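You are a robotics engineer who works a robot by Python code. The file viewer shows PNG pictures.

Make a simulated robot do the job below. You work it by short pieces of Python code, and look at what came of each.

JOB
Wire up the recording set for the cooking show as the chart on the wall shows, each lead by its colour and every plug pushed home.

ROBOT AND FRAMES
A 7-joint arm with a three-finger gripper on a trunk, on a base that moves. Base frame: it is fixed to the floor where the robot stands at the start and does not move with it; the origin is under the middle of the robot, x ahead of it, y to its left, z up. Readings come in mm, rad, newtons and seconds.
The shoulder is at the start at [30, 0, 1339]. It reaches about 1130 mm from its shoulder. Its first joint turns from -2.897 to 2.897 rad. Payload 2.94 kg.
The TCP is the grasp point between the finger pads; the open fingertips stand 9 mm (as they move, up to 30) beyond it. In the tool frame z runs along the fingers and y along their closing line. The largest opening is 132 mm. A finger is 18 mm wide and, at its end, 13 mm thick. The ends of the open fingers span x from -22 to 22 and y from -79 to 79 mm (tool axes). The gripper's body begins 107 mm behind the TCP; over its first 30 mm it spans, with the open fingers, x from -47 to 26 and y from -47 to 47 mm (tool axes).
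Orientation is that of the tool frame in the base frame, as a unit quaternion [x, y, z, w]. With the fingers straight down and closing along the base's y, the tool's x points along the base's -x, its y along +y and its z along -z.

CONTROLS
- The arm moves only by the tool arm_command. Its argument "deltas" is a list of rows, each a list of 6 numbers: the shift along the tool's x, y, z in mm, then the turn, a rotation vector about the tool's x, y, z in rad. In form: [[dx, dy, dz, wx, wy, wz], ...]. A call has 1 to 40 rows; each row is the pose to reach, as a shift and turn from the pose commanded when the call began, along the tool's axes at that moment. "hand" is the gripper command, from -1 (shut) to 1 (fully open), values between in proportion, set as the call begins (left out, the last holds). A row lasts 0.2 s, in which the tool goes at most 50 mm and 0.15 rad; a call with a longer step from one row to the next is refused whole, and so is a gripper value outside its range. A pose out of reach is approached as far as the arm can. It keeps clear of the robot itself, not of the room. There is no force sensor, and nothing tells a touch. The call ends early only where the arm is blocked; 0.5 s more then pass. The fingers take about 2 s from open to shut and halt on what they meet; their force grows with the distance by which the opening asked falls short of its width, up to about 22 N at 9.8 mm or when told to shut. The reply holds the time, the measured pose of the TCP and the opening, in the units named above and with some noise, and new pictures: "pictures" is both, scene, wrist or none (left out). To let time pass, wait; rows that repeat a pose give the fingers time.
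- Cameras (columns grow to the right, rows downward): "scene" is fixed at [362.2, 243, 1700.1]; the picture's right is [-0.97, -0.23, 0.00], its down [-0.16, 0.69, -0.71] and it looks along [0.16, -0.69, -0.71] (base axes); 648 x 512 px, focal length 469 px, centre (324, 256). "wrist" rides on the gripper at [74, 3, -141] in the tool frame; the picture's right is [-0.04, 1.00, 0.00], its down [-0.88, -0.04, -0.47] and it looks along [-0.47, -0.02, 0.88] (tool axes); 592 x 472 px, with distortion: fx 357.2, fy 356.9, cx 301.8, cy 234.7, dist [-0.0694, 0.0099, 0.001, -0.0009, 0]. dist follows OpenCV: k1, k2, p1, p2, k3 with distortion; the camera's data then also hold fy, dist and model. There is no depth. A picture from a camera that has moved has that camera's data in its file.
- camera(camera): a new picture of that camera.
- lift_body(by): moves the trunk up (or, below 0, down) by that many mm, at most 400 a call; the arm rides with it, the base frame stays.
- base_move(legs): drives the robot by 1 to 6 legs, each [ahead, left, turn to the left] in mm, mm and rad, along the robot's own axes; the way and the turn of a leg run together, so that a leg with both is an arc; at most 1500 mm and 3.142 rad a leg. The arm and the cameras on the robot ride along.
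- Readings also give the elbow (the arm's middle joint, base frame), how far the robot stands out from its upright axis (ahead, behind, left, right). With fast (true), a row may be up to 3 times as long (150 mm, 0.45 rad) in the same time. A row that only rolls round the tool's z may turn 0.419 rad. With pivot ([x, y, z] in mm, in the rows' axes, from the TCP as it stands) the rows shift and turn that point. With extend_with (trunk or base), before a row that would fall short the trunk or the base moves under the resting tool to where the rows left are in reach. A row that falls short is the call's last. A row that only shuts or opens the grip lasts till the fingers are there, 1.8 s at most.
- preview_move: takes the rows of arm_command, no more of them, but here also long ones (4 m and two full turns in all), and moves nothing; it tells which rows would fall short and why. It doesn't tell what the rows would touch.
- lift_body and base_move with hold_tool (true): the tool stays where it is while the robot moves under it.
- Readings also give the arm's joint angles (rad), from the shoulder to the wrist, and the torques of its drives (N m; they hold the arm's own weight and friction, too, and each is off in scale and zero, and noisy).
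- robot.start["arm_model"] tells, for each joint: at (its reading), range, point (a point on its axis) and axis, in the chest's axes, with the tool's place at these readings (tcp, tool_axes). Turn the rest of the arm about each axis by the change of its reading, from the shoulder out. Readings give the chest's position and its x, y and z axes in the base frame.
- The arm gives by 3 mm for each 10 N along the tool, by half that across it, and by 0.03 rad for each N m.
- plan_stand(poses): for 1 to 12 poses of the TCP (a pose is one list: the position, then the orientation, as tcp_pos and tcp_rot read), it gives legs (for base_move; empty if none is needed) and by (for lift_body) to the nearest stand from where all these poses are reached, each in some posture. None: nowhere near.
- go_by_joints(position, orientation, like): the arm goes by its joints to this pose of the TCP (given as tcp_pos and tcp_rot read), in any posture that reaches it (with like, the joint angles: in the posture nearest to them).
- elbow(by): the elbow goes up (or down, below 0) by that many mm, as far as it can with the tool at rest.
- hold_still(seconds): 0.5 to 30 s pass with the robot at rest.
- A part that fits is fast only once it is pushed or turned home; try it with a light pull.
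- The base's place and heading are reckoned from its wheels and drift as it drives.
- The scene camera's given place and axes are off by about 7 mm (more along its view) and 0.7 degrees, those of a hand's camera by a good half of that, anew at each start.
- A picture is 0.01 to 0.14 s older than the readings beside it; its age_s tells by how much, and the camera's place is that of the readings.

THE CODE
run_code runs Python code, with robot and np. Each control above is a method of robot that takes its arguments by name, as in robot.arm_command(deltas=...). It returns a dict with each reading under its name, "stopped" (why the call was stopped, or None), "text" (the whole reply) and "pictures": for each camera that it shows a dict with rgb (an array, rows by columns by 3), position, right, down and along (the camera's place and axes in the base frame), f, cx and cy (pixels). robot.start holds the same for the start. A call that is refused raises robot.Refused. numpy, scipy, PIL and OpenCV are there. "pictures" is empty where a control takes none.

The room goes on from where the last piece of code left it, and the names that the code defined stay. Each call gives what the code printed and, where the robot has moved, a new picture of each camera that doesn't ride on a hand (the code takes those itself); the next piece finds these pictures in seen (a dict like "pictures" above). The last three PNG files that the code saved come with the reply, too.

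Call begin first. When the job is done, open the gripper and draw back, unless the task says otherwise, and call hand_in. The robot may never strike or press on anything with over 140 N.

Request:
begin()

```text
The code runs in /workdir/runs/start0.
time_s: 0.0
tcp_pos: [65.6, -507.7, 1174.1]
tcp_rot: [0.0, 1.0, 0.0, 0.0]
width: 132.2
joint angles: [1.504, 0.159, 0.443, 1.798, 0.0, 0.74, -1.504]
joint torques: [0.96, -11.72, -19.27, -13.59, 0.29, 0.23, -0.55]
elbow: [42.6, -193.9, 1718.9]
trunk travel left (down, up): [-402.0, 138.0]
robot x, y, heading: [-2.1, 2.3, 0.001]
stands out: [270.0, 270.0, 270.0, 597.0]
chest position: [-0.1, -2.8, 1337.1]
chest axes: [[1.0, 0.0, -0.0008], [0.0, 1.0, 0.0028], [0.0008, -0.0028, 1.0]]
at 0 s; pictures: scene
```

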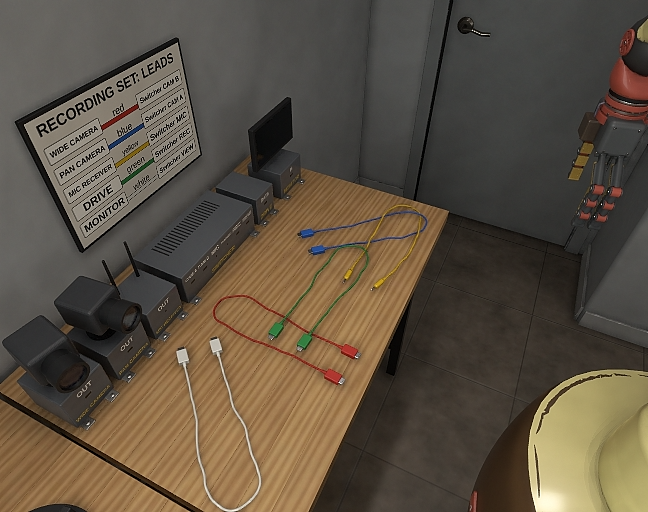

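```python
import json
from PIL import Image
s=robot.start
for k,v in s.items():
    if k!='pictures': print(k, v)
for k,v in s['pictures'].items():
    print(k,{a:b for a,b in v.items() if a!='rgb'})
im=Image.fromarray(s['pictures']['scene']['rgb'])
im.resize((1944,1536),Image.LANCZOS).save('a.png')
r=robot.camera(camera='wrist')
print({a:b for a,b in r['pictures']['wrist'].items() if a!='rgb'})
Image.fromarray(r['pictures']['wrist']['rgb']).save('b.png')
```

```text
stopped None
text time_s: 0.0
tcp_pos: [65.6, -507.7, 1174.1]
tcp_rot: [0.0, 1.0, 0.0, 0.0]
width: 132.2
joint angles: [1.504, 0.159, 0.443, 1.798, 0.0, 0.74, -1.504]
joint torques: [0.96, -11.72, -19.27, -13.59, 0.29, 0.23, -0.55]
elbow: [42.6, -193.9, 1718.9]
trunk travel left (down, up): [-402.0, 138.0]
robot x, y, heading: [-2.1, 2.3, 0.001]
stands out: [270.0, 270.0, 270.0, 597.0]
chest position: [-0.1, -2.8, 1337.1]
chest axes: [[1.0, 0.0, -0.0008], [0.0, 1.0, 0.0028], [0.0008, -0.0028, 1.0]]
time_s 0.0
tcp_pos [65.6, -507.7, 1174.1]
tcp_rot [0.0, 1.0, 0.0, 0.0]
width 132.2
joint angles [1.504, 0.159, 0.443, 1.798, 0.0, 0.74, -1.504]
joint torques [0.96, -11.72, -19.27, -13.59, 0.29, 0.23, -0.55]
elbow [42.6, -193.9, 1718.9]
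trunk travel left (down, up) [-402.0, 138.0]
robot x, y, heading [-2.1, 2.3, 0.001]
stands out [270.0, 270.0, 270.0, 597.0]
chest position [-0.1, -2.8, 1337.1]
chest axes [[1.0, 0.0, -0.0008], [0.0, 1.0, 0.0028], [0.0008, -0.0028, 1.0]]
arm_model {'at': [1.50465, 0.15952, 0.44262, 1.79751, -0.00017, 0.74002, -1.50447], 'range': [[-2.86234, 2.86234], [-1.46608, 2.05949], [-0.45379, 1.65806], [0.03491, 2.56563], [-2.86234, 2.86234], [-2.00713, 2.00713], [-3.00197, 3.00197]], 'point': [[29.1, 3.2, -176.9], [29.0, 3.7, 1.1], [31.2, -31.1, 221.9], [41.7, -191.3, 383.1], [49.6, -311.1, 314.1], [62.3, -500.9, 107.7], [62.4, -501.2, 37.7]], 'axis': [[0.0008, -0.0028, -1.0], [0.9978, 0.066, 0.0006], [0.9978, 0.066, 0.0006], [0.9978, 0.066, 0.0006], [0.0452, -0.6761, -0.7354], [0.9978, 0.0662, 0.0004], [0.0007, -0.0045, -1.0]], 'slides': [False, False, False, False, False, False, False], 'tcp': [62.5, -502.1, -160.3], 'tool_axes': [[-1.0, 0.0, -0.0007], [0.0, 1.0, -0.0045], [0.0007, -0.0045, -1.0]]}
scene {'position': array([ 362.2,  243. , 1700.1]), 'right': array([-0.9732, -0.23  ,  0.    ]), 'down': array([-0.1628,  0.6887, -0.7065]), 'along': array([ 0.1625, -0.6876, -0.7077]), 'f': 469.1, 'cx': 324.0, 'cy': 256.0, 'age_s': 0.113}
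wrist {'position': array([  -9.7, -505.2, 1313. ]), 'right': array([4.310e-02, 9.991e-01, 9.000e-04]), 'down': array([ 0.8792, -0.0384,  0.4749]), 'along': array([ 0.4745, -0.0197, -0.88  ]), 'f': 357.2, 'cx': 301.8, 'cy': 234.7, 'fy': 356.9, 'dist': array([-0.0694,  0.0099,  0.001 , -0.0009,  0.    ]), 'model': 'radial', 'age_s': 0.129}
{'position': array([  -9.7, -505.2, 1313. ]), 'right': array([4.310e-02, 9.991e-01, 9.000e-04]), 'down': array([ 0.8792, -0.0384,  0.4749]), 'along': array([ 0.4745, -0.0197, -0.88  ]), 'f': 357.2, 'cx': 301.8, 'cy': 234.7, 'fy': 356.9, 'dist': array([-0.0694,  0.0099,  0.001 , -0.0009,  0.    ]), 'model': 'radial', 'age_s': 0.129}
at 0 s; pictures: a.png, b.png
```

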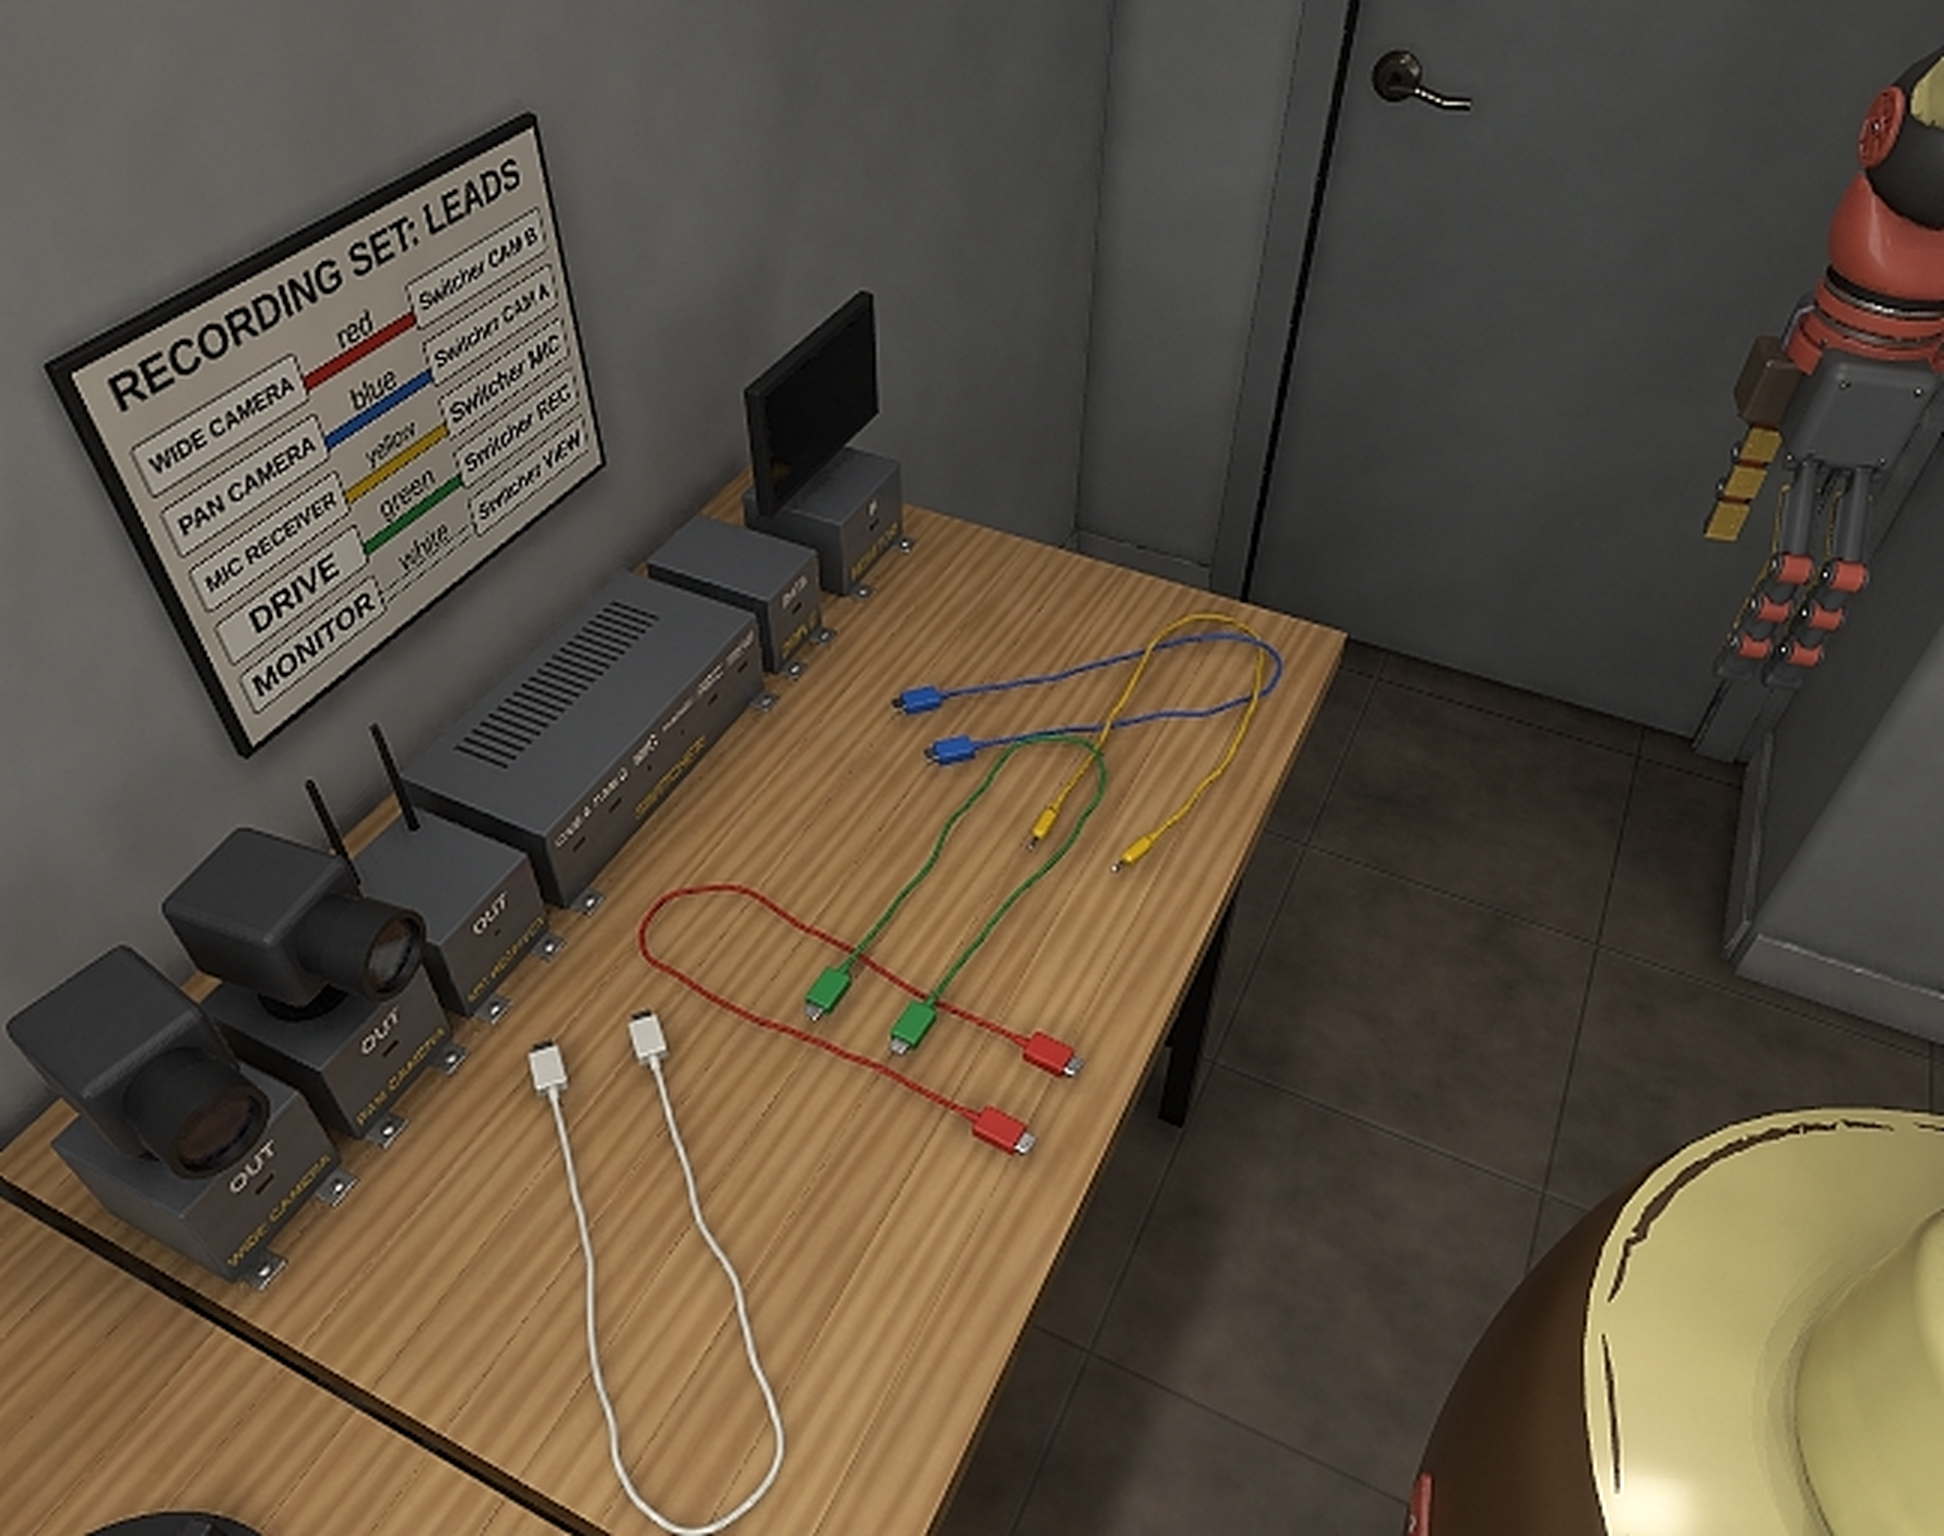

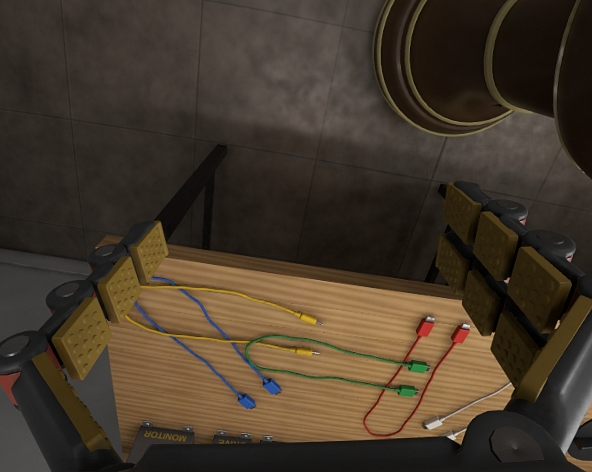

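```python
import cv2, time
from scipy.spatial.transform import Rotation as Rot
np.set_printoptions(precision=2,suppress=True,linewidth=160)
def ray(p,u,v):
    if 'dist' in p and p['dist'] is not None:
        K=np.array([[p['f'],0,p['cx']],[0,p.get('fy',p['f']),p['cy']],[0,0,1]])
        x,y=cv2.undistortPointsIter(np.array([[[u,v]]],float),K,np.array(p['dist'],float),None,None,(3,50,1e-9))[0,0]
    else:
        x=(u-p['cx'])/p['f'];y=(v-p['cy'])/p['f']
    d=x*np.array(p['right'])+y*np.array(p['down'])+np.array(p['along'])
    return np.array(p['position'],float),d/np.linalg.norm(d)
def proj(p,P):
    P=np.atleast_2d(np.array(P,float))-p['position']
    x=P@p['right'];y=P@p['down'];z=P@p['along']
    x=x/z;y=y/z
    if 'dist' in p and p['dist'] is not None:
        k1,k2,p1,p2,k3=p['dist'];r2=x*x+y*y
        f=1+k1*r2+k2*r2*r2+k3*r2**3
        x,y=x*f+2*p1*x*y+p2*(r2+2*x*x),y*f+p1*(r2+2*y*y)+2*p2*x*y
    return np.squeeze(np.c_[p['cx']+p['f']*x,p['cy']+p.get('fy',p['f'])*y])
def onz(p,u,v,z):
    o,d=ray(p,u,v);return o+d*(z-o[2])/d[2]
def tri(obs):
    A=np.zeros((3,3));b=np.zeros(3);rs=[]
    for p,u,v in obs:
        o,d=ray(p,u,v);M=np.eye(3)-np.outer(d,d);A+=M;b+=M@o;rs.append((o,M))
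    X=np.linalg.solve(A,b)
    return X,np.array([np.linalg.norm(M@(X-o)) for o,M in rs])
S0=s['pictures']['scene'];W0=r['pictures']['wrist']
for n,a,b in [('red1',(350,351),(426,326)),('red2',(333,377),(461,334)),('g1',(276,330),(407,391)),('g2',(304,342),(418,367)),('b1',(307,233),(246,401)),('b2',(318,250),(271,386)),('y1',(348,275),(303,352)),('y2',(378,284),(308,318)),('w',(215,345),(434,423))]:
    print(n,*tri([(S0,*a),(W0,*b)]))
```

```text
red1 [ 433.29 -311.03  852.44] [5.67 5.67]
red2 [ 455.91 -244.06  851.34] [4.43 4.43]
g1 [ 602.47 -325.92  853.58] [5.31 5.31]
g2 [ 535.27 -311.67  851.97] [4.46 4.46]
b1 [ 617.68 -647.05  853.12] [5.46 5.46]
b2 [ 573.95 -592.42  852.38] [4.82 4.82]
y1 [ 482.05 -525.77  852.65] [3.59 3.59]
y2 [ 405.39 -514.69  850.26] [4.69 4.69]
w [ 715.47 -256.03  854.18] [7.58 7.58]
at 0 s; pictures: none, as the robot has not moved
```

```python
Z=846
for n,a in [('corner',(1347,633)),('edge',(925,1535)),('backcorner',(745,468)),('seam1',(0,1178)),('seam2',(600,1530)),
 ('wideL',(265,1272)),('wideR',(340,1190)),('panL',(388,1132)),('panR',(452,1060)),('micL',(494,1010)),('micR',(549,947)),('swL',(590,902)),('swR',(765,703)),('drL',(795,669)),('drR',(825,635)),('monL',(862,592)),('monR',(905,545)),('w1',(547,1068)),('w2',(647,1037)),('wloop',(690,1533))]:
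    print(n,onz(S0,a[0]/3,a[1]/3,Z))
```

```text
corner [ 253.81 -844.71  846.  ]
edge [445.26   4.95 846.  ]
backcorner [ 905.21 -979.39  846.  ]
seam1 [1098.23  -63.75  846.  ]
seam2 [621.98  44.1  846.  ]
wideL [889.49 -46.29 846.  ]
wideR [ 873.73 -107.9   846.  ]
panL [ 865.06 -154.13  846.  ]
panR [ 850.41 -216.61  846.  ]
micL [ 841.23 -262.8   846.  ]
micR [ 827.3 -325.5  846. ]
swL [ 815.35 -373.73  846.  ]
swR [ 758.42 -624.4   846.  ]
drL [ 746.88 -674.86  846.  ]
drR [ 734.72 -728.01  846.  ]
monL [ 719.27 -799.21  846.  ]
monR [ 698.58 -883.54  846.  ]
w1 [ 781.83 -226.02  846.  ]
w2 [ 723.13 -266.62  846.  ]
wloop [572.66  34.01 846.  ]
at 0 s; pictures: none, as the robot has not moved
```

```python
print(onz(S0,1740/3,975/3,0),onz(S0,1943/3,1040/3,0),onz(S0,1240/3,600/3,0),onz(S0,1700/3,745/3,0))
class St: pass
st=St()
def pose(r): return np.array(r['tcp_pos'],float),Rot.from_quat(r['tcp_rot'])
st.p,st.R=pose(robot.start); st.r=robot.start; st.hand=1.0
def sync(r=None):
    if r is None: r=robot.hold_still(seconds=0.5)
    st.p,st.R=pose(r); st.r=r; return r
def Rdown(yaw,tilt=0,roll=0):
    # yaw: heading (deg) of the tool's -x; tilt>0: fingers lean to point ahead
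    return Rot.from_euler('z',yaw,degrees=True)*Rot.from_euler('x',roll,degrees=True)*Rot.from_euler('y',-tilt,degrees=True)*Rot.from_quat([0,1,0,0])
def mkrows(way,step=40,astep=0.12):
    rows=[];p0,R0=st.p.copy(),st.R
    for p1,R1 in way:
        p1=np.array(p1,float); R1=R0 if R1 is None else R1
        rv=(R0.inv()*R1).as_rotvec()
        n=max(1,int(np.ceil(max(np.linalg.norm(p1-p0)/step,np.linalg.norm(rv)/astep))))
        for i in range(1,n+1):
            rows.append((p0+(p1-p0)*i/n,R0*Rot.from_rotvec(rv*i/n)))
        p0,R0=p1,R1
    return rows
def todelta(rows): return [list(map(float,np.r_[st.R.inv().apply(p-st.p),(st.R.inv()*R).as_rotvec()])) for p,R in rows]
def path(way,step=40,astep=0.12,hand=None,hold=0,quiet=False):
    rows=mkrows(way,step,astep); rows+= [rows[-1]]*hold
    while rows:
        ch,rows=rows[:40],rows[40:]
        kw={}
        if hand is not None: kw['hand']=float(hand); st.hand=hand
        r=robot.arm_command(deltas=todelta(ch),**kw); st.r=r
        if r['stopped']:
            print('STOPPED',r['stopped']); print(r['text']); sync(r); return r
        st.p,st.R=ch[-1]
    p,R=pose(r)
    if not quiet: print('at',p,'err',p-st.p,'rot err deg',np.degrees((R*st.R.inv()).as_rotvec()),'w',r['width'])
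    return r
def go(p,R=None,**k): return path([(p,R)],**k)
def prev(way):
    print(robot.preview_move(deltas=todelta([(np.array(p,float),R) for p,R in way]))['text'])
def wpic(name=None,scale=2):
    r=robot.camera(camera='wrist'); p=r['pictures']['wrist']
    if name: save(p,name,scale)
    return p
def save(p,name,scale=2,box=None):
    im=Image.fromarray(p['rgb'])
    if box: im=im.crop(box)
    im.resize((int(im.width*scale),int(im.height*scale)),Image.BICUBIC).save(name+'.png')
prev([([450,-350,1174],Rdown(-13))])
r=go([450,-350,1174],Rdown(-13))
print(r['text'])
rr=robot.camera(camera='wrist');print(rr.keys(),rr['text'])
W1=wpic('a')
```

```text
[ -460.07 -1248.04     0.  ] [ -726.12 -1193.16    -0.  ] [  352.93 -1975.99     0.  ] [ -463.92 -1754.26     0.  ]
every row is in reach
at [ 450.1 -349.2 1174.1] err [0.1 0.8 0.1] rot err deg [0.25 0.2  0.14] w 132.2
time_s: 3.5
tcp_pos: [450.1, -349.2, 1174.1]
tcp_rot: [0.112, 0.994, 0.002, -0.002]
width: 132.2
joint angles: [0.698, 0.229, 0.433, 1.696, 0.002, 0.787, -0.475]
joint torques: [2.1, -12.91, -20.6, -14.26, 0.54, 0.19, -0.49]
elbow: [202.1, -143.8, 1706.6]
joints allow a turn about the tool's z of: [3.491, -2.443]
trunk travel left (down, up): [-402.0, 138.0]
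robot x, y, heading: [-2.1, 2.3, 0.001]
stands out: [516.0, 270.0, 270.0, 437.0]
chest position: [5.0, -1.2, 1336.4]
chest axes: [[1.0, 0.0, -0.0035], [0.0, 1.0, 0.0016], [0.0035, -0.0016, 1.0]]
dict_keys(['stopped', 'text', 'taken', 'pictures']) taken
at 4 s; pictures: scene, a.png
```

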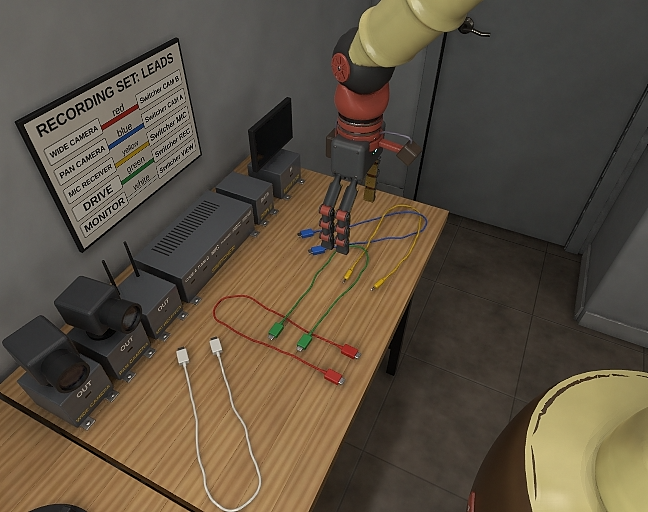

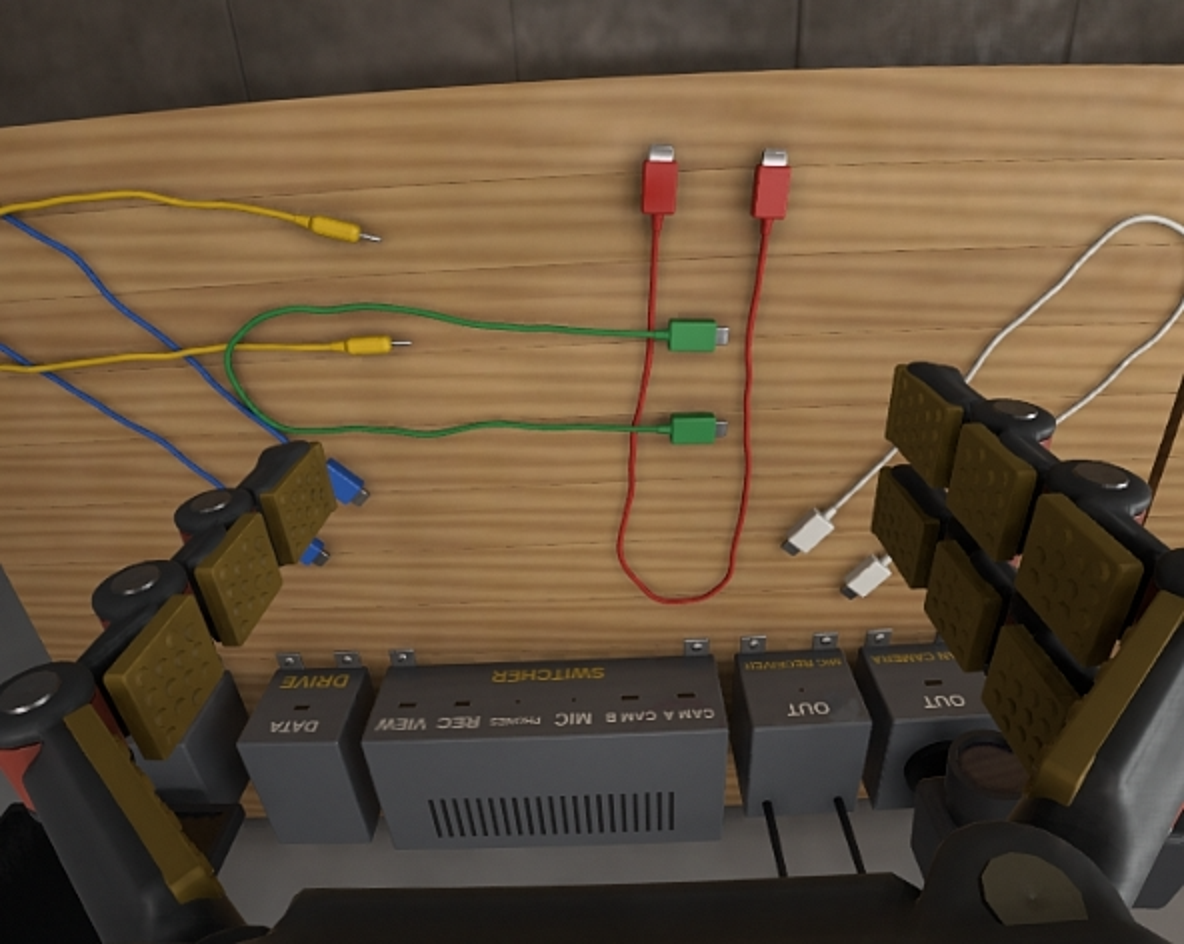

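```python
r=robot.base_move(legs=[[0,0,-0.2243],[100,-260,0]])
print(r['text']); sync(r)
print({a:b for a,b in r['pictures']['scene'].items() if a!='rgb'})
```

```text
time_s: 6.8
tcp_pos: [395.7, -721.4, 1173.4]
tcp_rot: [0.226, 0.974, 0.001, -0.001]
width: 132.2
joint angles: [0.7, 0.225, 0.433, 1.7, 0.002, 0.782, -0.476]
joint torques: [-0.02, -12.45, -19.82, -13.5, 0.32, 0.23, -0.48]
elbow: [199.5, -459.3, 1707.2]
trunk travel left (down, up): [-402.0, 138.0]
robot x, y, heading: [38.1, -276.1, -0.23]
stands out: [516.0, 275.0, 270.0, 439.0]
chest position: [43.3, -281.8, 1336.9]
chest axes: [[0.9735, -0.2288, -0.0041], [0.2288, 0.9735, 0.0026], [0.0034, -0.0034, 1.0]]
{'position': array([ 362.1,  243. , 1700.1]), 'right': array([-0.97, -0.23,  0.  ]), 'down': array([-0.16,  0.69, -0.71]), 'along': array([ 0.16, -0.69, -0.71]), 'f': 469.1, 'cx': 324.0, 'cy': 256.0, 'age_s': 0.106}
at 7 s; pictures: scene
```

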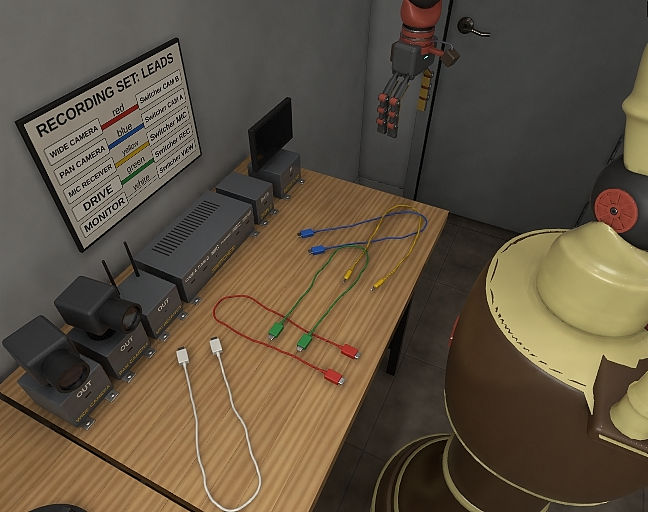

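```python
YAW=-12.85
RT=Rot.from_euler('z',YAW,degrees=True)
def T(a,l,z): return RT.apply([a,l,z])
def iT(p): return RT.inv().apply(p)
def RD(yaw=0,tilt=0,roll=0): return Rdown(YAW+yaw,tilt,roll)
prev([(T(650,-280,1080),RD(0,25)),(T(740,-280,960),RD(0,25)),(T(740,100,960),RD(0,25)),(T(740,-660,960),RD(0,25)),(T(830,-660,890),RD(0,0)),(T(830,-280,890),RD(0,0)),(T(830,120,890),RD(0,0))])
go(T(620,-280,1100),RD(0,25))
go(T(740,-280,960),RD(0,25),hold=2)
V={}
V['sw']=wpic('a')
print(st.r['text'])
```

```text
every row is in reach
at [ 542.6 -407.9 1101.4] err [0.4  2.98 1.4 ] rot err deg [0.03 0.14 0.04] w 132.2
at [ 658.3 -437.   961.1] err [-0.9   0.56  1.1 ] rot err deg [0.03 0.14 0.04] w 132.2
time_s: 12.5
tcp_pos: [658.3, -437.0, 961.1]
tcp_rot: [0.109, 0.971, -0.024, 0.214]
width: 132.2
joint angles: [0.035, 0.192, 1.194, 1.292, 0.592, 0.03, -0.628]
joint torques: [1.33, -13.59, -20.68, -10.23, 0.53, -0.87, -0.36]
elbow: [335.3, -354.6, 1560.6]
joints allow a turn about the tool's z of: [5.76, -2.967]
trunk travel left (down, up): [-402.0, 138.0]
robot x, y, heading: [38.0, -275.9, -0.23]
stands out: [664.0, 275.0, 270.0, 270.0]
chest position: [47.1, -276.5, 1337.6]
chest axes: [[0.9735, -0.2287, -0.0047], [0.2287, 0.9735, -0.0008], [0.0048, -0.0004, 1.0]]
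at 13 s; pictures: scene, a.png
```

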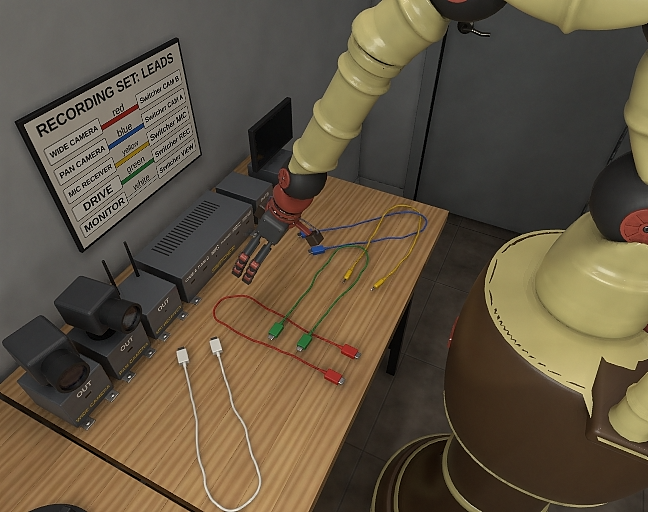

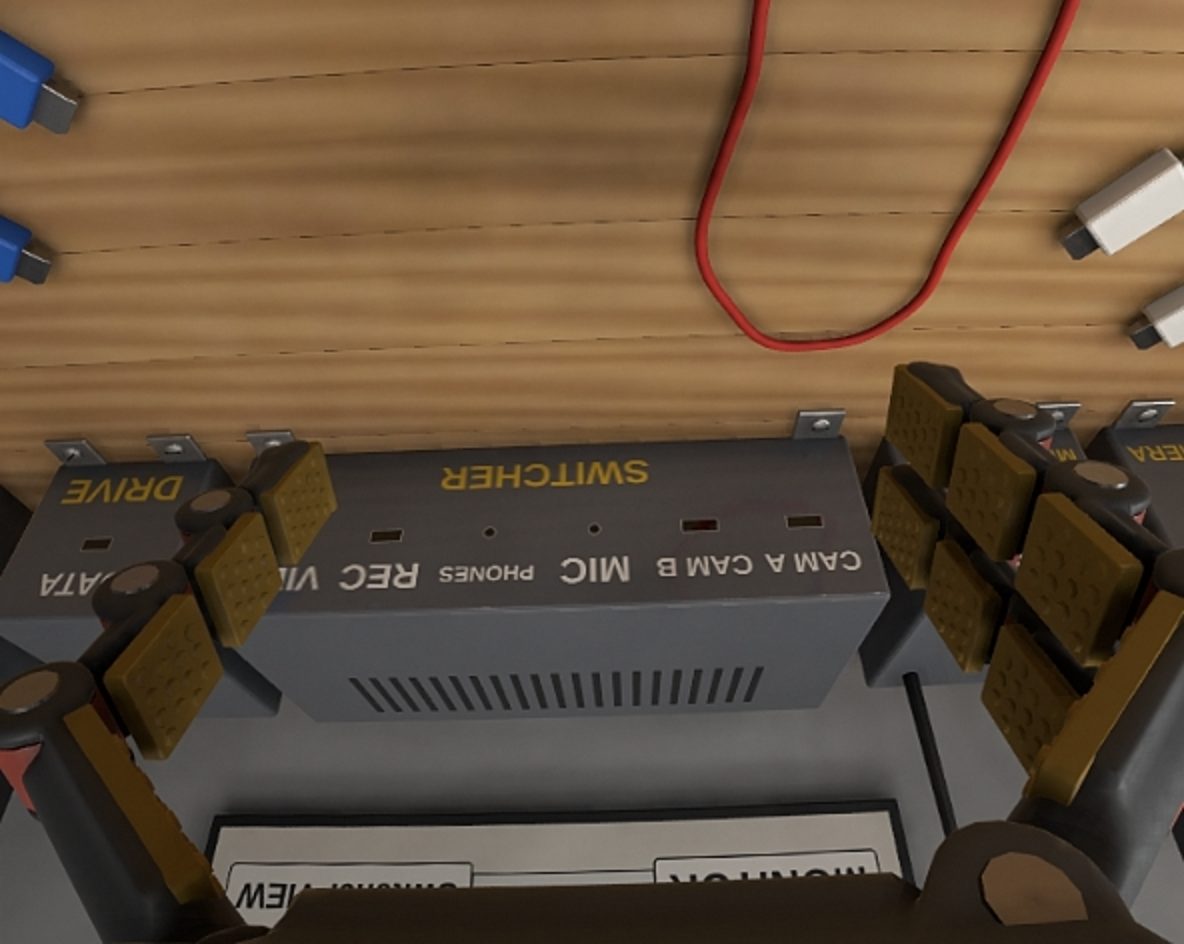

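```python
views=[]
def snap(name=None,scale=2):
    p=wpic(name,scale); p['tcp']=pose(st.r); p['cmd']=(st.p.copy(),st.R); views.append(p); return p
V['sw']['tcp']=pose(st.r); V['sw']['cmd']=(st.p.copy(),st.R); views.append(V['sw'])
go(T(750,-280,950),RD(0,12),hold=3); snap()
go(T(750,-100,950),RD(0,12),hold=3); snap('a')
go(T(750,70,950),RD(0,12),hold=3); snap('b')
go(T(720,70,1030),RD(0,22),hold=3); snap('c')
```

```text
at [ 668.4 -439.2  951.3] err [-0.54  0.59  1.3 ] rot err deg [-0.18 -0.11  0.13] w 132.2
at [ 706.7 -262.1  951. ] err [-2.28  2.2   1.  ] rot err deg [-0.18 -0.11  0.13] w 132.2
at [745.3 -97.7 949.6] err [-1.48  0.85 -0.4 ] rot err deg [-0.18 -0.11  0.13] w 132.2
at [ 717.7  -89.9 1028.8] err [ 0.16  1.98 -1.2 ] rot err deg [0.04 0.19 0.11] w 132.2
at 20 s; pictures: scene, a.png, b.png, c.png
```

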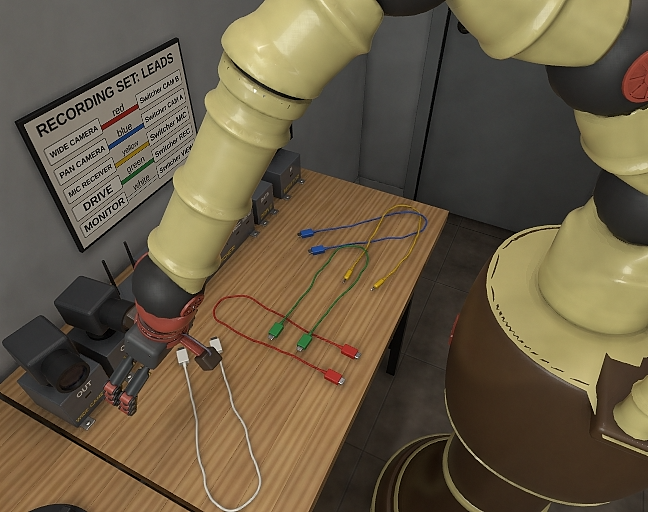

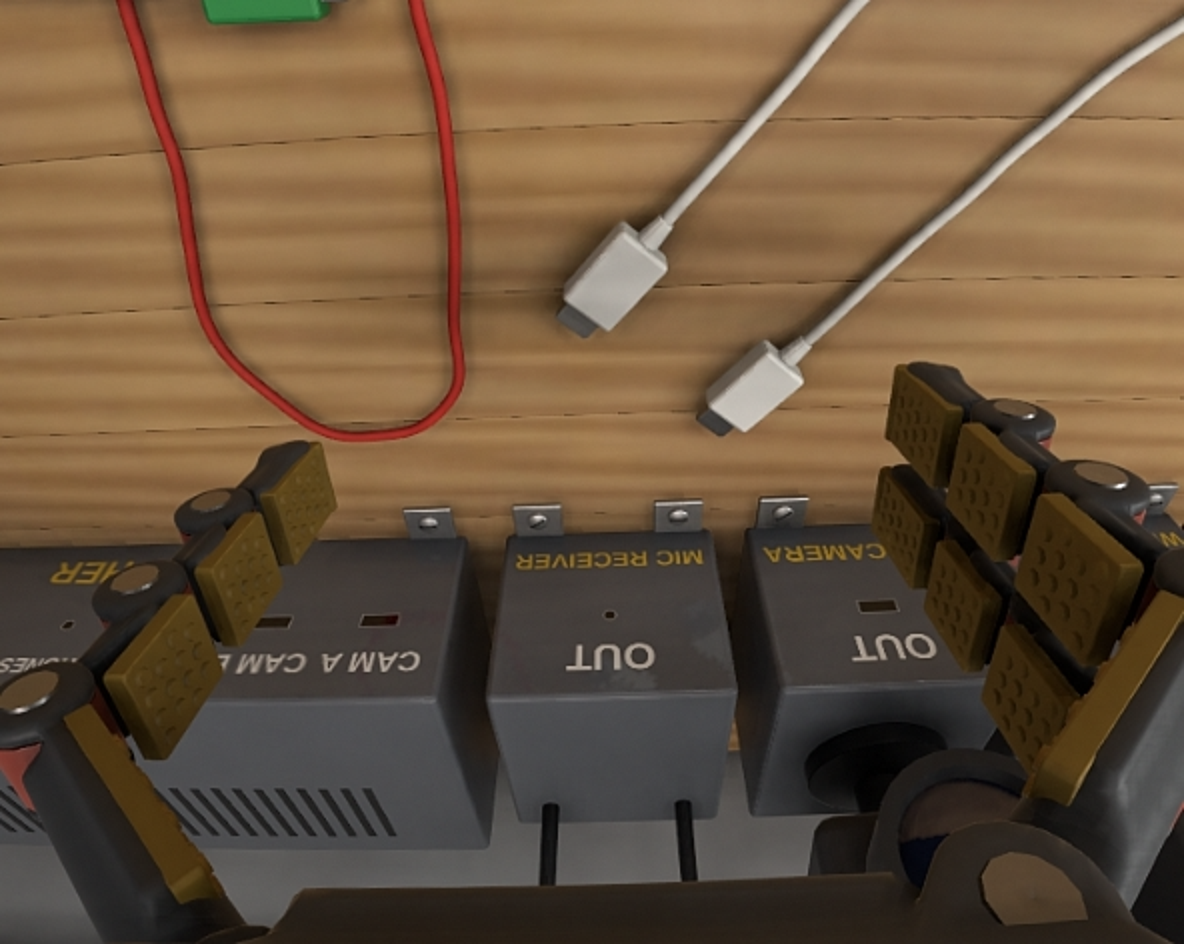

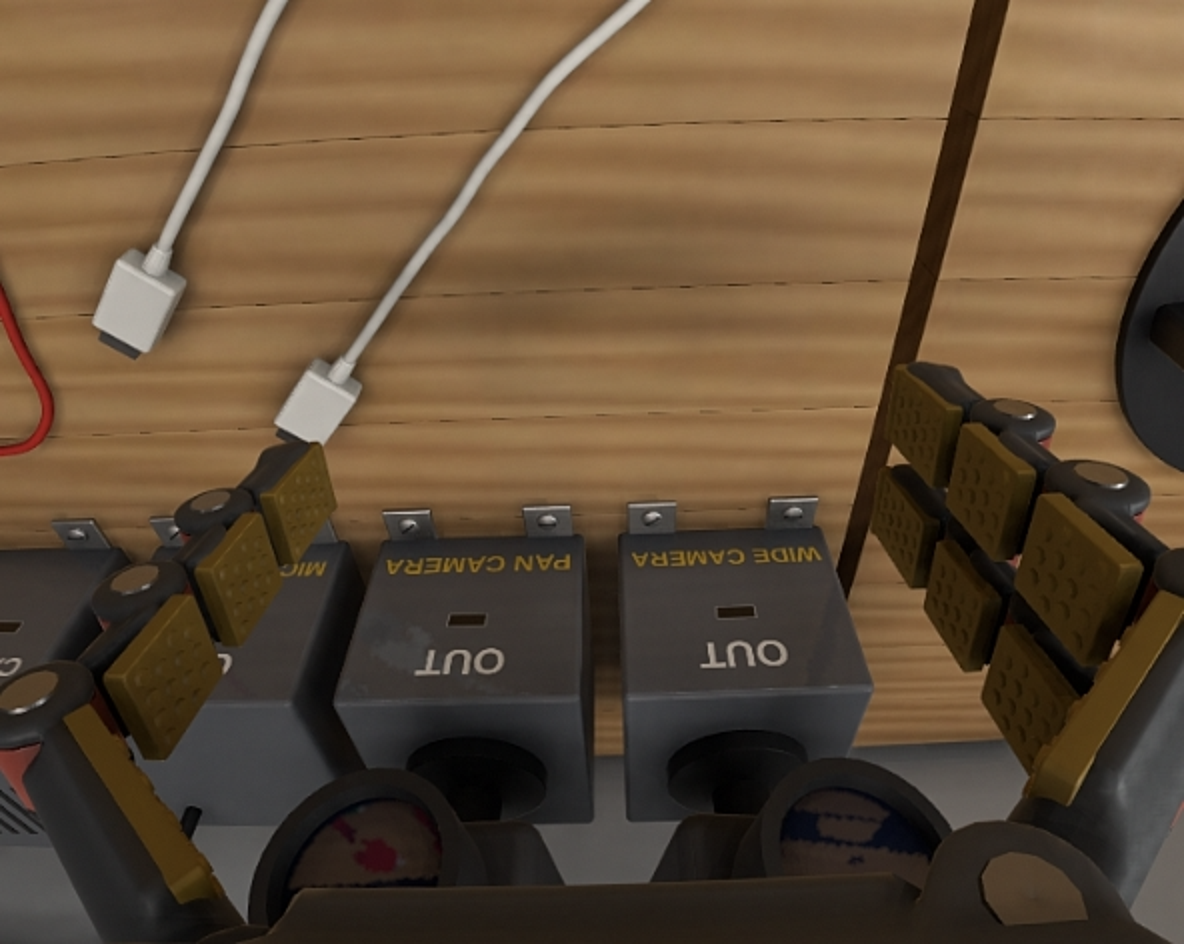

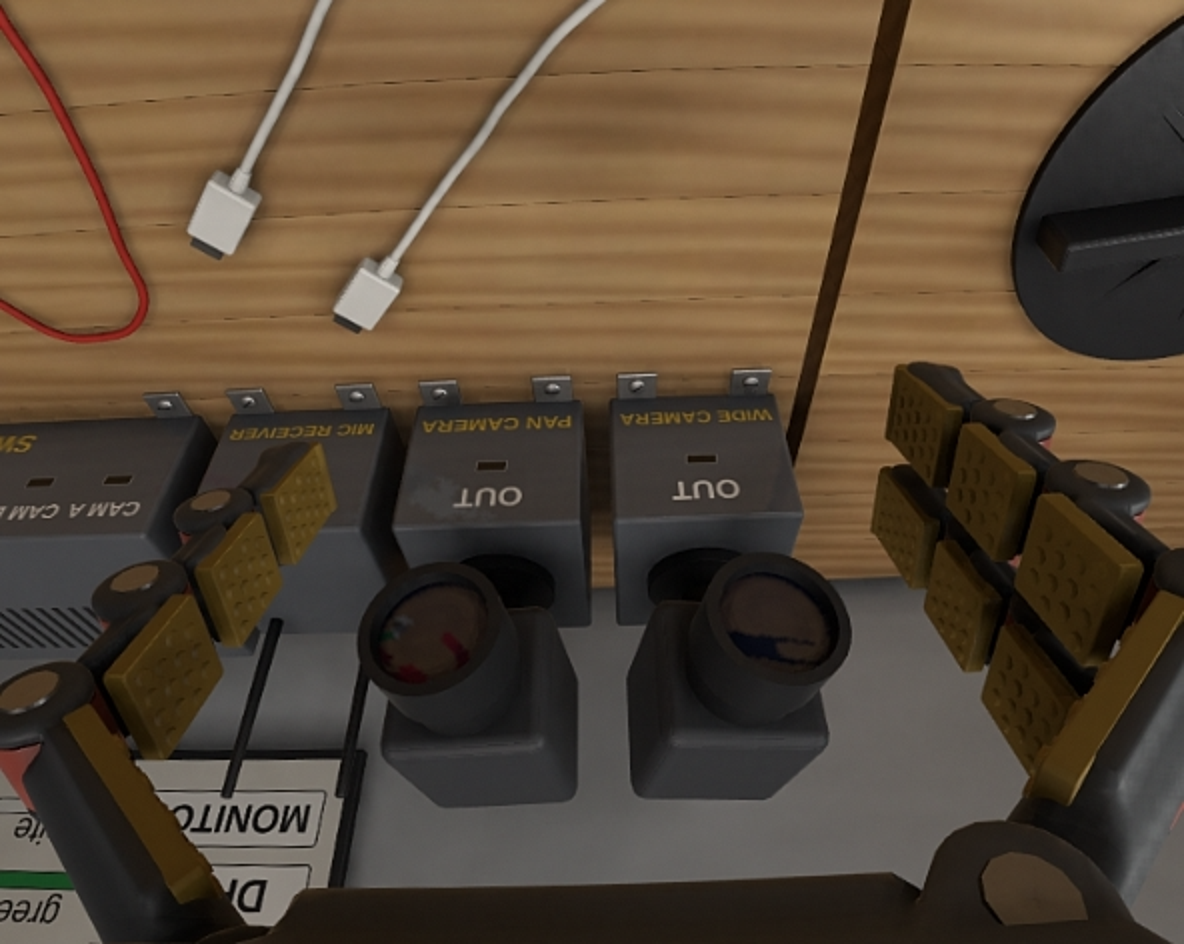

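```python
go(T(720,-200,1030),RD(0,10),hold=3); snap()
go(T(750,-450,950),RD(0,12),hold=3); snap('a')
go(T(750,-620,950),RD(0,12),hold=3); snap('b')
go(T(720,-600,1030),RD(0,22),hold=3); snap('c')
for v in views:
    p,R=v['tcp']; Rc=np.array([v['right'],v['down'],v['along']]).T
    print(R.inv().apply(v['position']-p), v['cmd'][1].inv().apply(v['position']-v['cmd'][0]), np.degrees(Rot.from_matrix(R.inv().as_matrix()@Rc).as_rotvec()), np.degrees(Rot.from_matrix(v['cmd'][1].inv().as_matrix()@Rc).as_rotvec()))
```

```text
at [ 656.1 -353.4 1030.6] err [-1.39  1.72  0.6 ] rot err deg [ 0.07 -0.17 -0.05] w 132.2
at [ 630.8 -603.1  950.7] err [-0.34  2.43  0.7 ] rot err deg [ 0.01  0.21 -0.2 ] w 132.2
at [ 592.8 -768.6  950.3] err [-0.53  2.67  0.3 ] rot err deg [-0.02  0.1  -0.09] w 132.2
at [ 568.6 -743.3 1032.9] err [0.07 1.8  2.9 ] rot err deg [-0.    0.19 -0.25] w 132.2
[  72.91    4.47 -139.25] [  73.01    4.73 -140.85] [-21.94 -23.04  90.36] [-21.85 -22.91  90.35]
[  73.71    4.68 -139.35] [  74.47    5.22 -140.55] [-21.91 -22.96  90.45] [-21.96 -23.13  90.25]
[  71.75    4.08 -139.54] [  74.57    5.81 -140.88] [-21.93 -22.94  90.42] [-21.98 -23.11  90.22]
[  72.77    4.69 -141.29] [  74.84    5.28 -141.04] [-21.86 -22.86  90.41] [-21.91 -23.02  90.21]
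[  74.39    4.01 -142.21] [  74.62    5.75 -141.45] [-21.86 -22.86  90.45] [-21.75 -22.65  90.39]
[  72.63    3.87 -139.88] [  74.59    5.08 -140.59] [-21.82 -22.9   90.27] [-22.01 -22.95  90.34]
[  73.29    3.77 -139.53] [  73.48    6.5  -140.65] [-21.92 -22.79  90.42] [-21.67 -22.74  90.61]
[  73.3     3.53 -141.27] [  74.09    6.25 -141.9 ] [-21.85 -22.89  90.31] [-21.72 -22.88  90.39]
[  74.24    3.25 -140.44] [  72.99    5.64 -143.49] [-21.83 -22.86  90.34] [-21.54 -22.88  90.54]
at 29 s; pictures: scene, a.png, b.png, c.png
```

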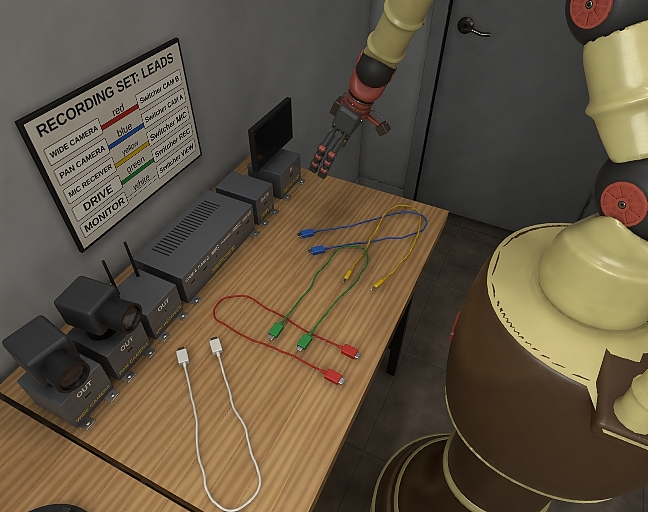

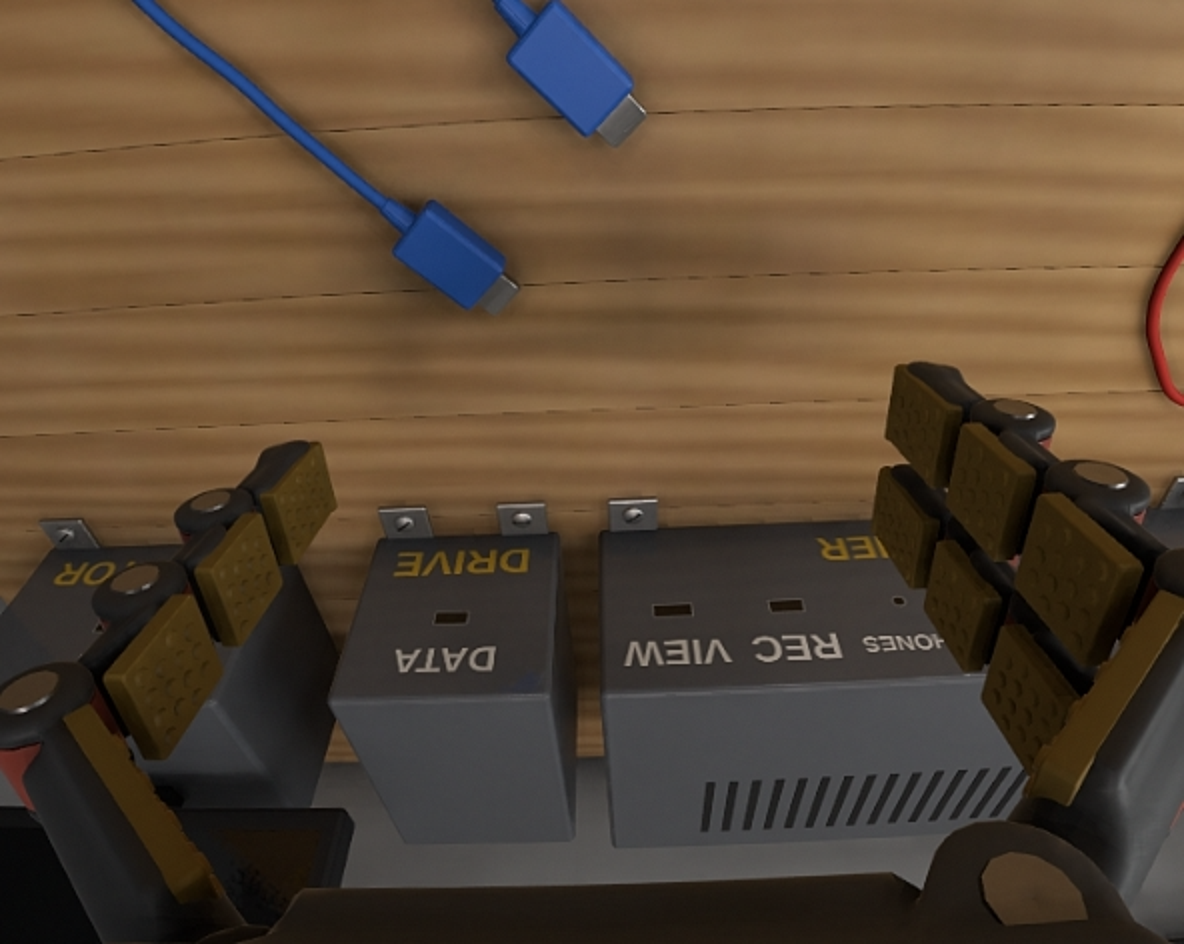

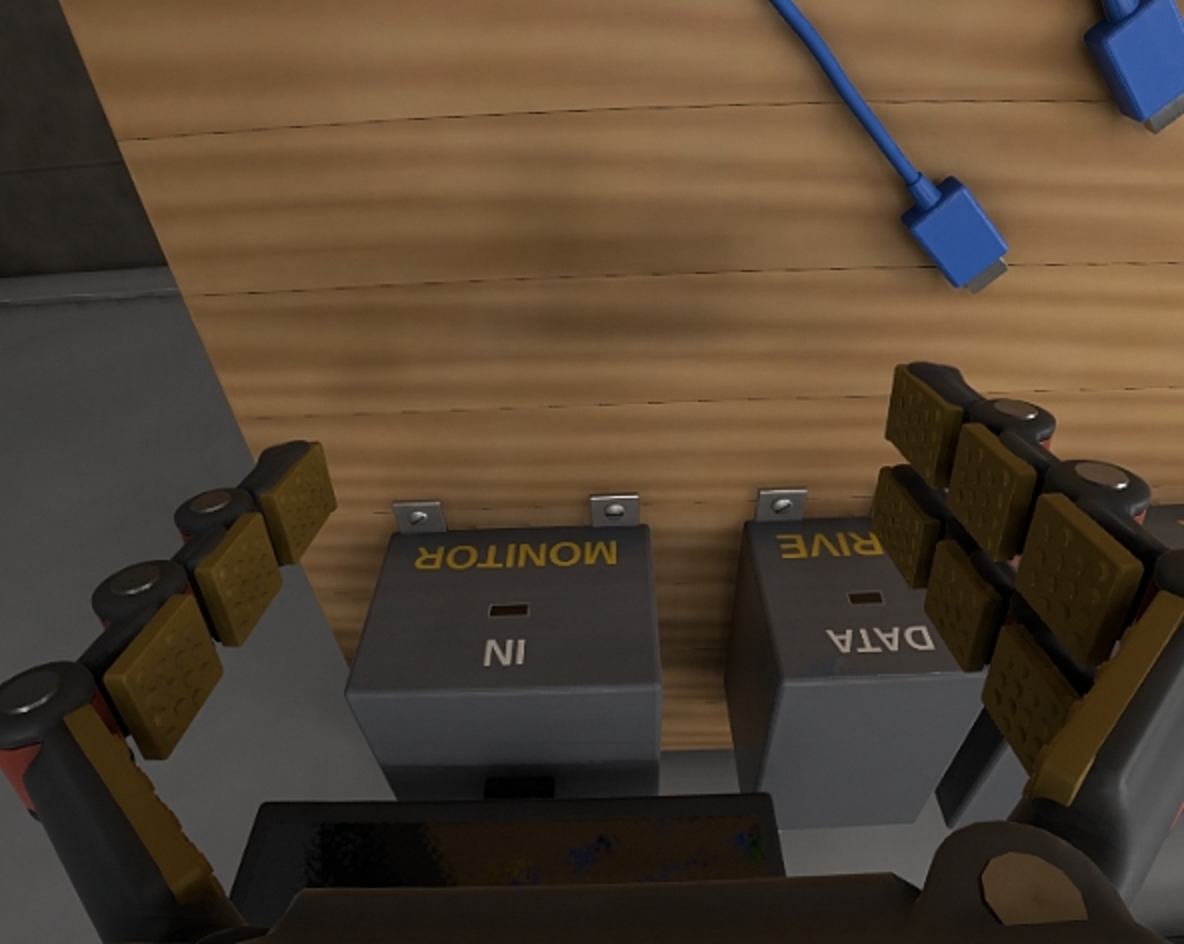

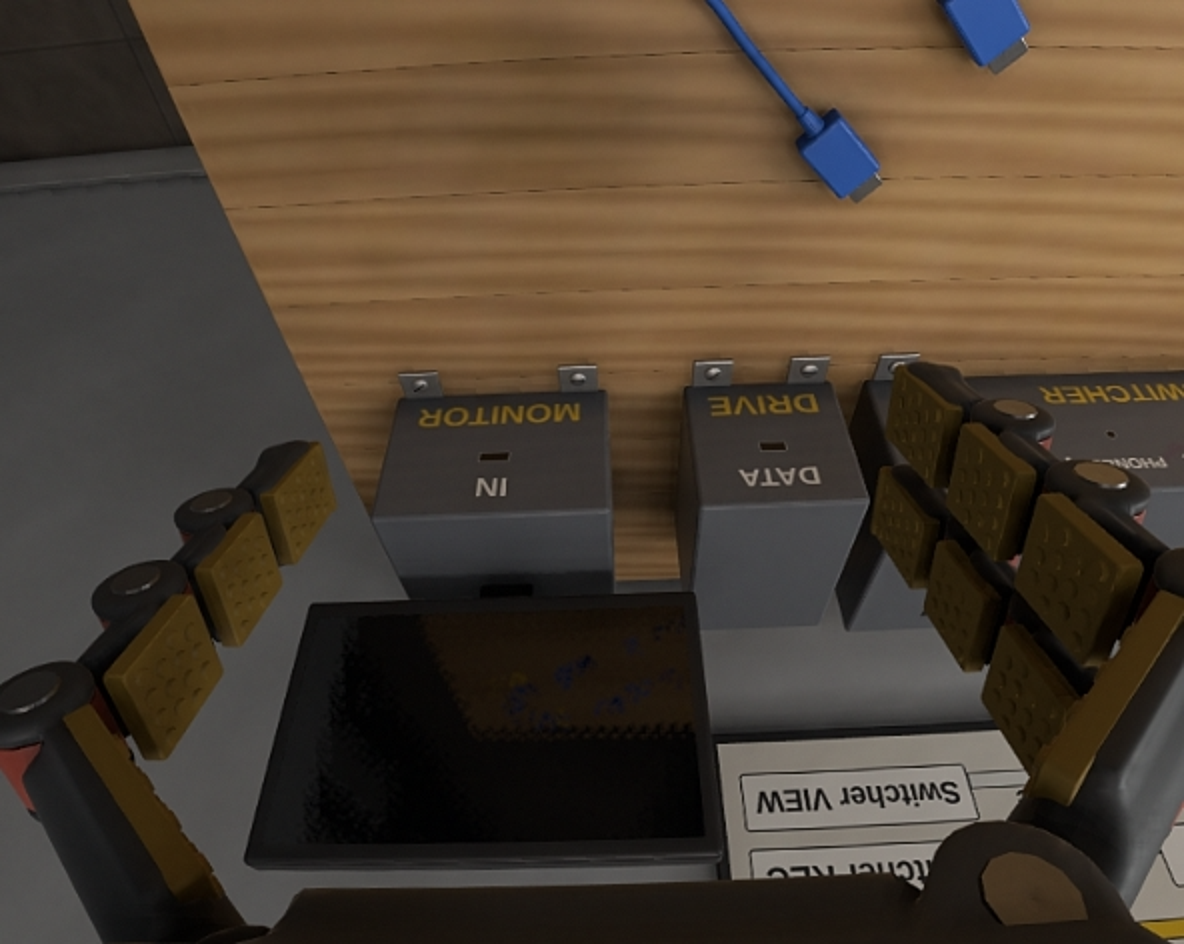

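```python
def px(U,V,s=2): return ((U+.5)/s-.5,(V+.5)/s-.5)
marks={
'wide':[(3,735,612),(4,702,459)],
'pan':[(2,878,606),(3,466,620),(4,491,465)],
'mic':[(2,609,614)],
'camA':[(0,804,521),(2,379,621),(4,118,480)],
'camB':[(0,699,525),(4,40,483)],
'MIC':[(0,594,528)],
'phones':[(0,489,532),(2,67,625),(6,899,601),(8,1111,434)],
'REC':[(0,386,536),(6,786,605)],
'VIEW':[(6,672,610)],
'drive':[(0,96,544),(6,450,618),(7,865,598),(8,772,446)],
'mon':[(7,508,610),(8,494,457)],
's_wideL':[(3,793,513),(4,751,382)],
's_wideR':[(3,652,517),(4,637,386),(2,1158,497)],
's_panL':[(3,547,520),(4,553,389)],
's_panR':[(3,408,525),(4,440,393),(2,782,513),(0,1148,413)],
's_micL':[(2,678,516),(4,357,397)],
's_micR':[(2,537,520),(4,248,402)],
's_swL':[(0,820,424),(2,429,523),(3,78,534),(4,165,405)],
's_swR':[(6,633,514),(0,272,443)],
's_drL':[(6,522,519),(7,782,505),(8,809,370),(0,173,448)],
's_drR':[(6,404,523),(8,712,373),(0,73,453)],
's_monL':[(7,614,510),(8,578,378),(6,66,534)],
's_monR':[(7,418,517),(8,420,385)],
}
P3={}
for k,m in marks.items():
    if len(m)>1:
        X,e=tri([(views[i],*px(U,V)) for i,U,V in m]);P3[k]=X;print(k,iT(X),e)
print('lens pan',[iT(x) if i==0 else x for i,x in enumerate(tri([(views[4],*px(430,632)),(S0,393/3,948/3)]))])
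print('lens wide',[iT(x) if i==0 else x for i,x in enumerate(tri([(views[4],*px(779,620)),(S0,216/3,1126/3)]))])
print('mon tl',[iT(x) if i==0 else x for i,x in enumerate(tri([(views[8],*px(246,857)),(S0,873/3,293/3)]))])
save(views[1],'a');save(views[5],'b')
```

```text
wide [887.06 120.97 886.29] [0.51 0.51]
pan [881.99   9.6  889.92] [0.34 0.53 0.57]
camA [ 879.88 -195.34  891.46] [0.3  0.44 0.39]
camB [ 879.21 -241.55  891.86] [0.22 0.22]
phones [ 879.34 -332.99  890.35] [0.93 0.78 1.09 0.49]
REC [ 877.47 -378.96  891.43] [1.18 1.18]
drive [ 878.53 -515.67  889.86] [1.53 0.73 1.37 0.19]
mon [ 910.38 -668.48  862.18] [0.13 0.13]
s_wideL [863.44 149.07 853.07] [0.55 0.55]
s_wideR [811.02  85.33 906.51] [0.82 1.58 0.76]
s_panL [911.48  36.23 802.54] [0.19 0.19]
s_panR [871.38 -21.61 844.09] [0.7  0.37 1.03 0.79]
s_micL [871.13 -68.95 844.86] [0.01 0.01]
s_micR [ 869.93 -131.65  845.8 ] [0.15 0.15]
s_swL [ 870.7  -180.96  844.17] [0.07 0.37 0.95 1.22]
s_swR [ 866.87 -438.51  845.28] [0.49 0.49]
s_drL [ 889.91 -504.04  822.2 ] [11.77 30.83 22.51  5.5 ]
s_drR [ 869.21 -541.99  843.31] [0.97 0.56 1.12]
s_monL [ 792.6  -613.33  922.73] [2.88 3.4  0.77]
s_monR [ 911.63 -723.37  796.09] [0.45 0.45]
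lens pan [array([863.97,  -7.4 , 995.9 ]), array([2.84, 2.84])]
lens wide [array([ 858.15,  134.99, 1001.04]), array([3.97, 3.97])]
mon tl [array([ 939.21, -770.89, 1071.53]), array([3.48, 3.48])]
at 29 s; pictures: a.png, b.png
```

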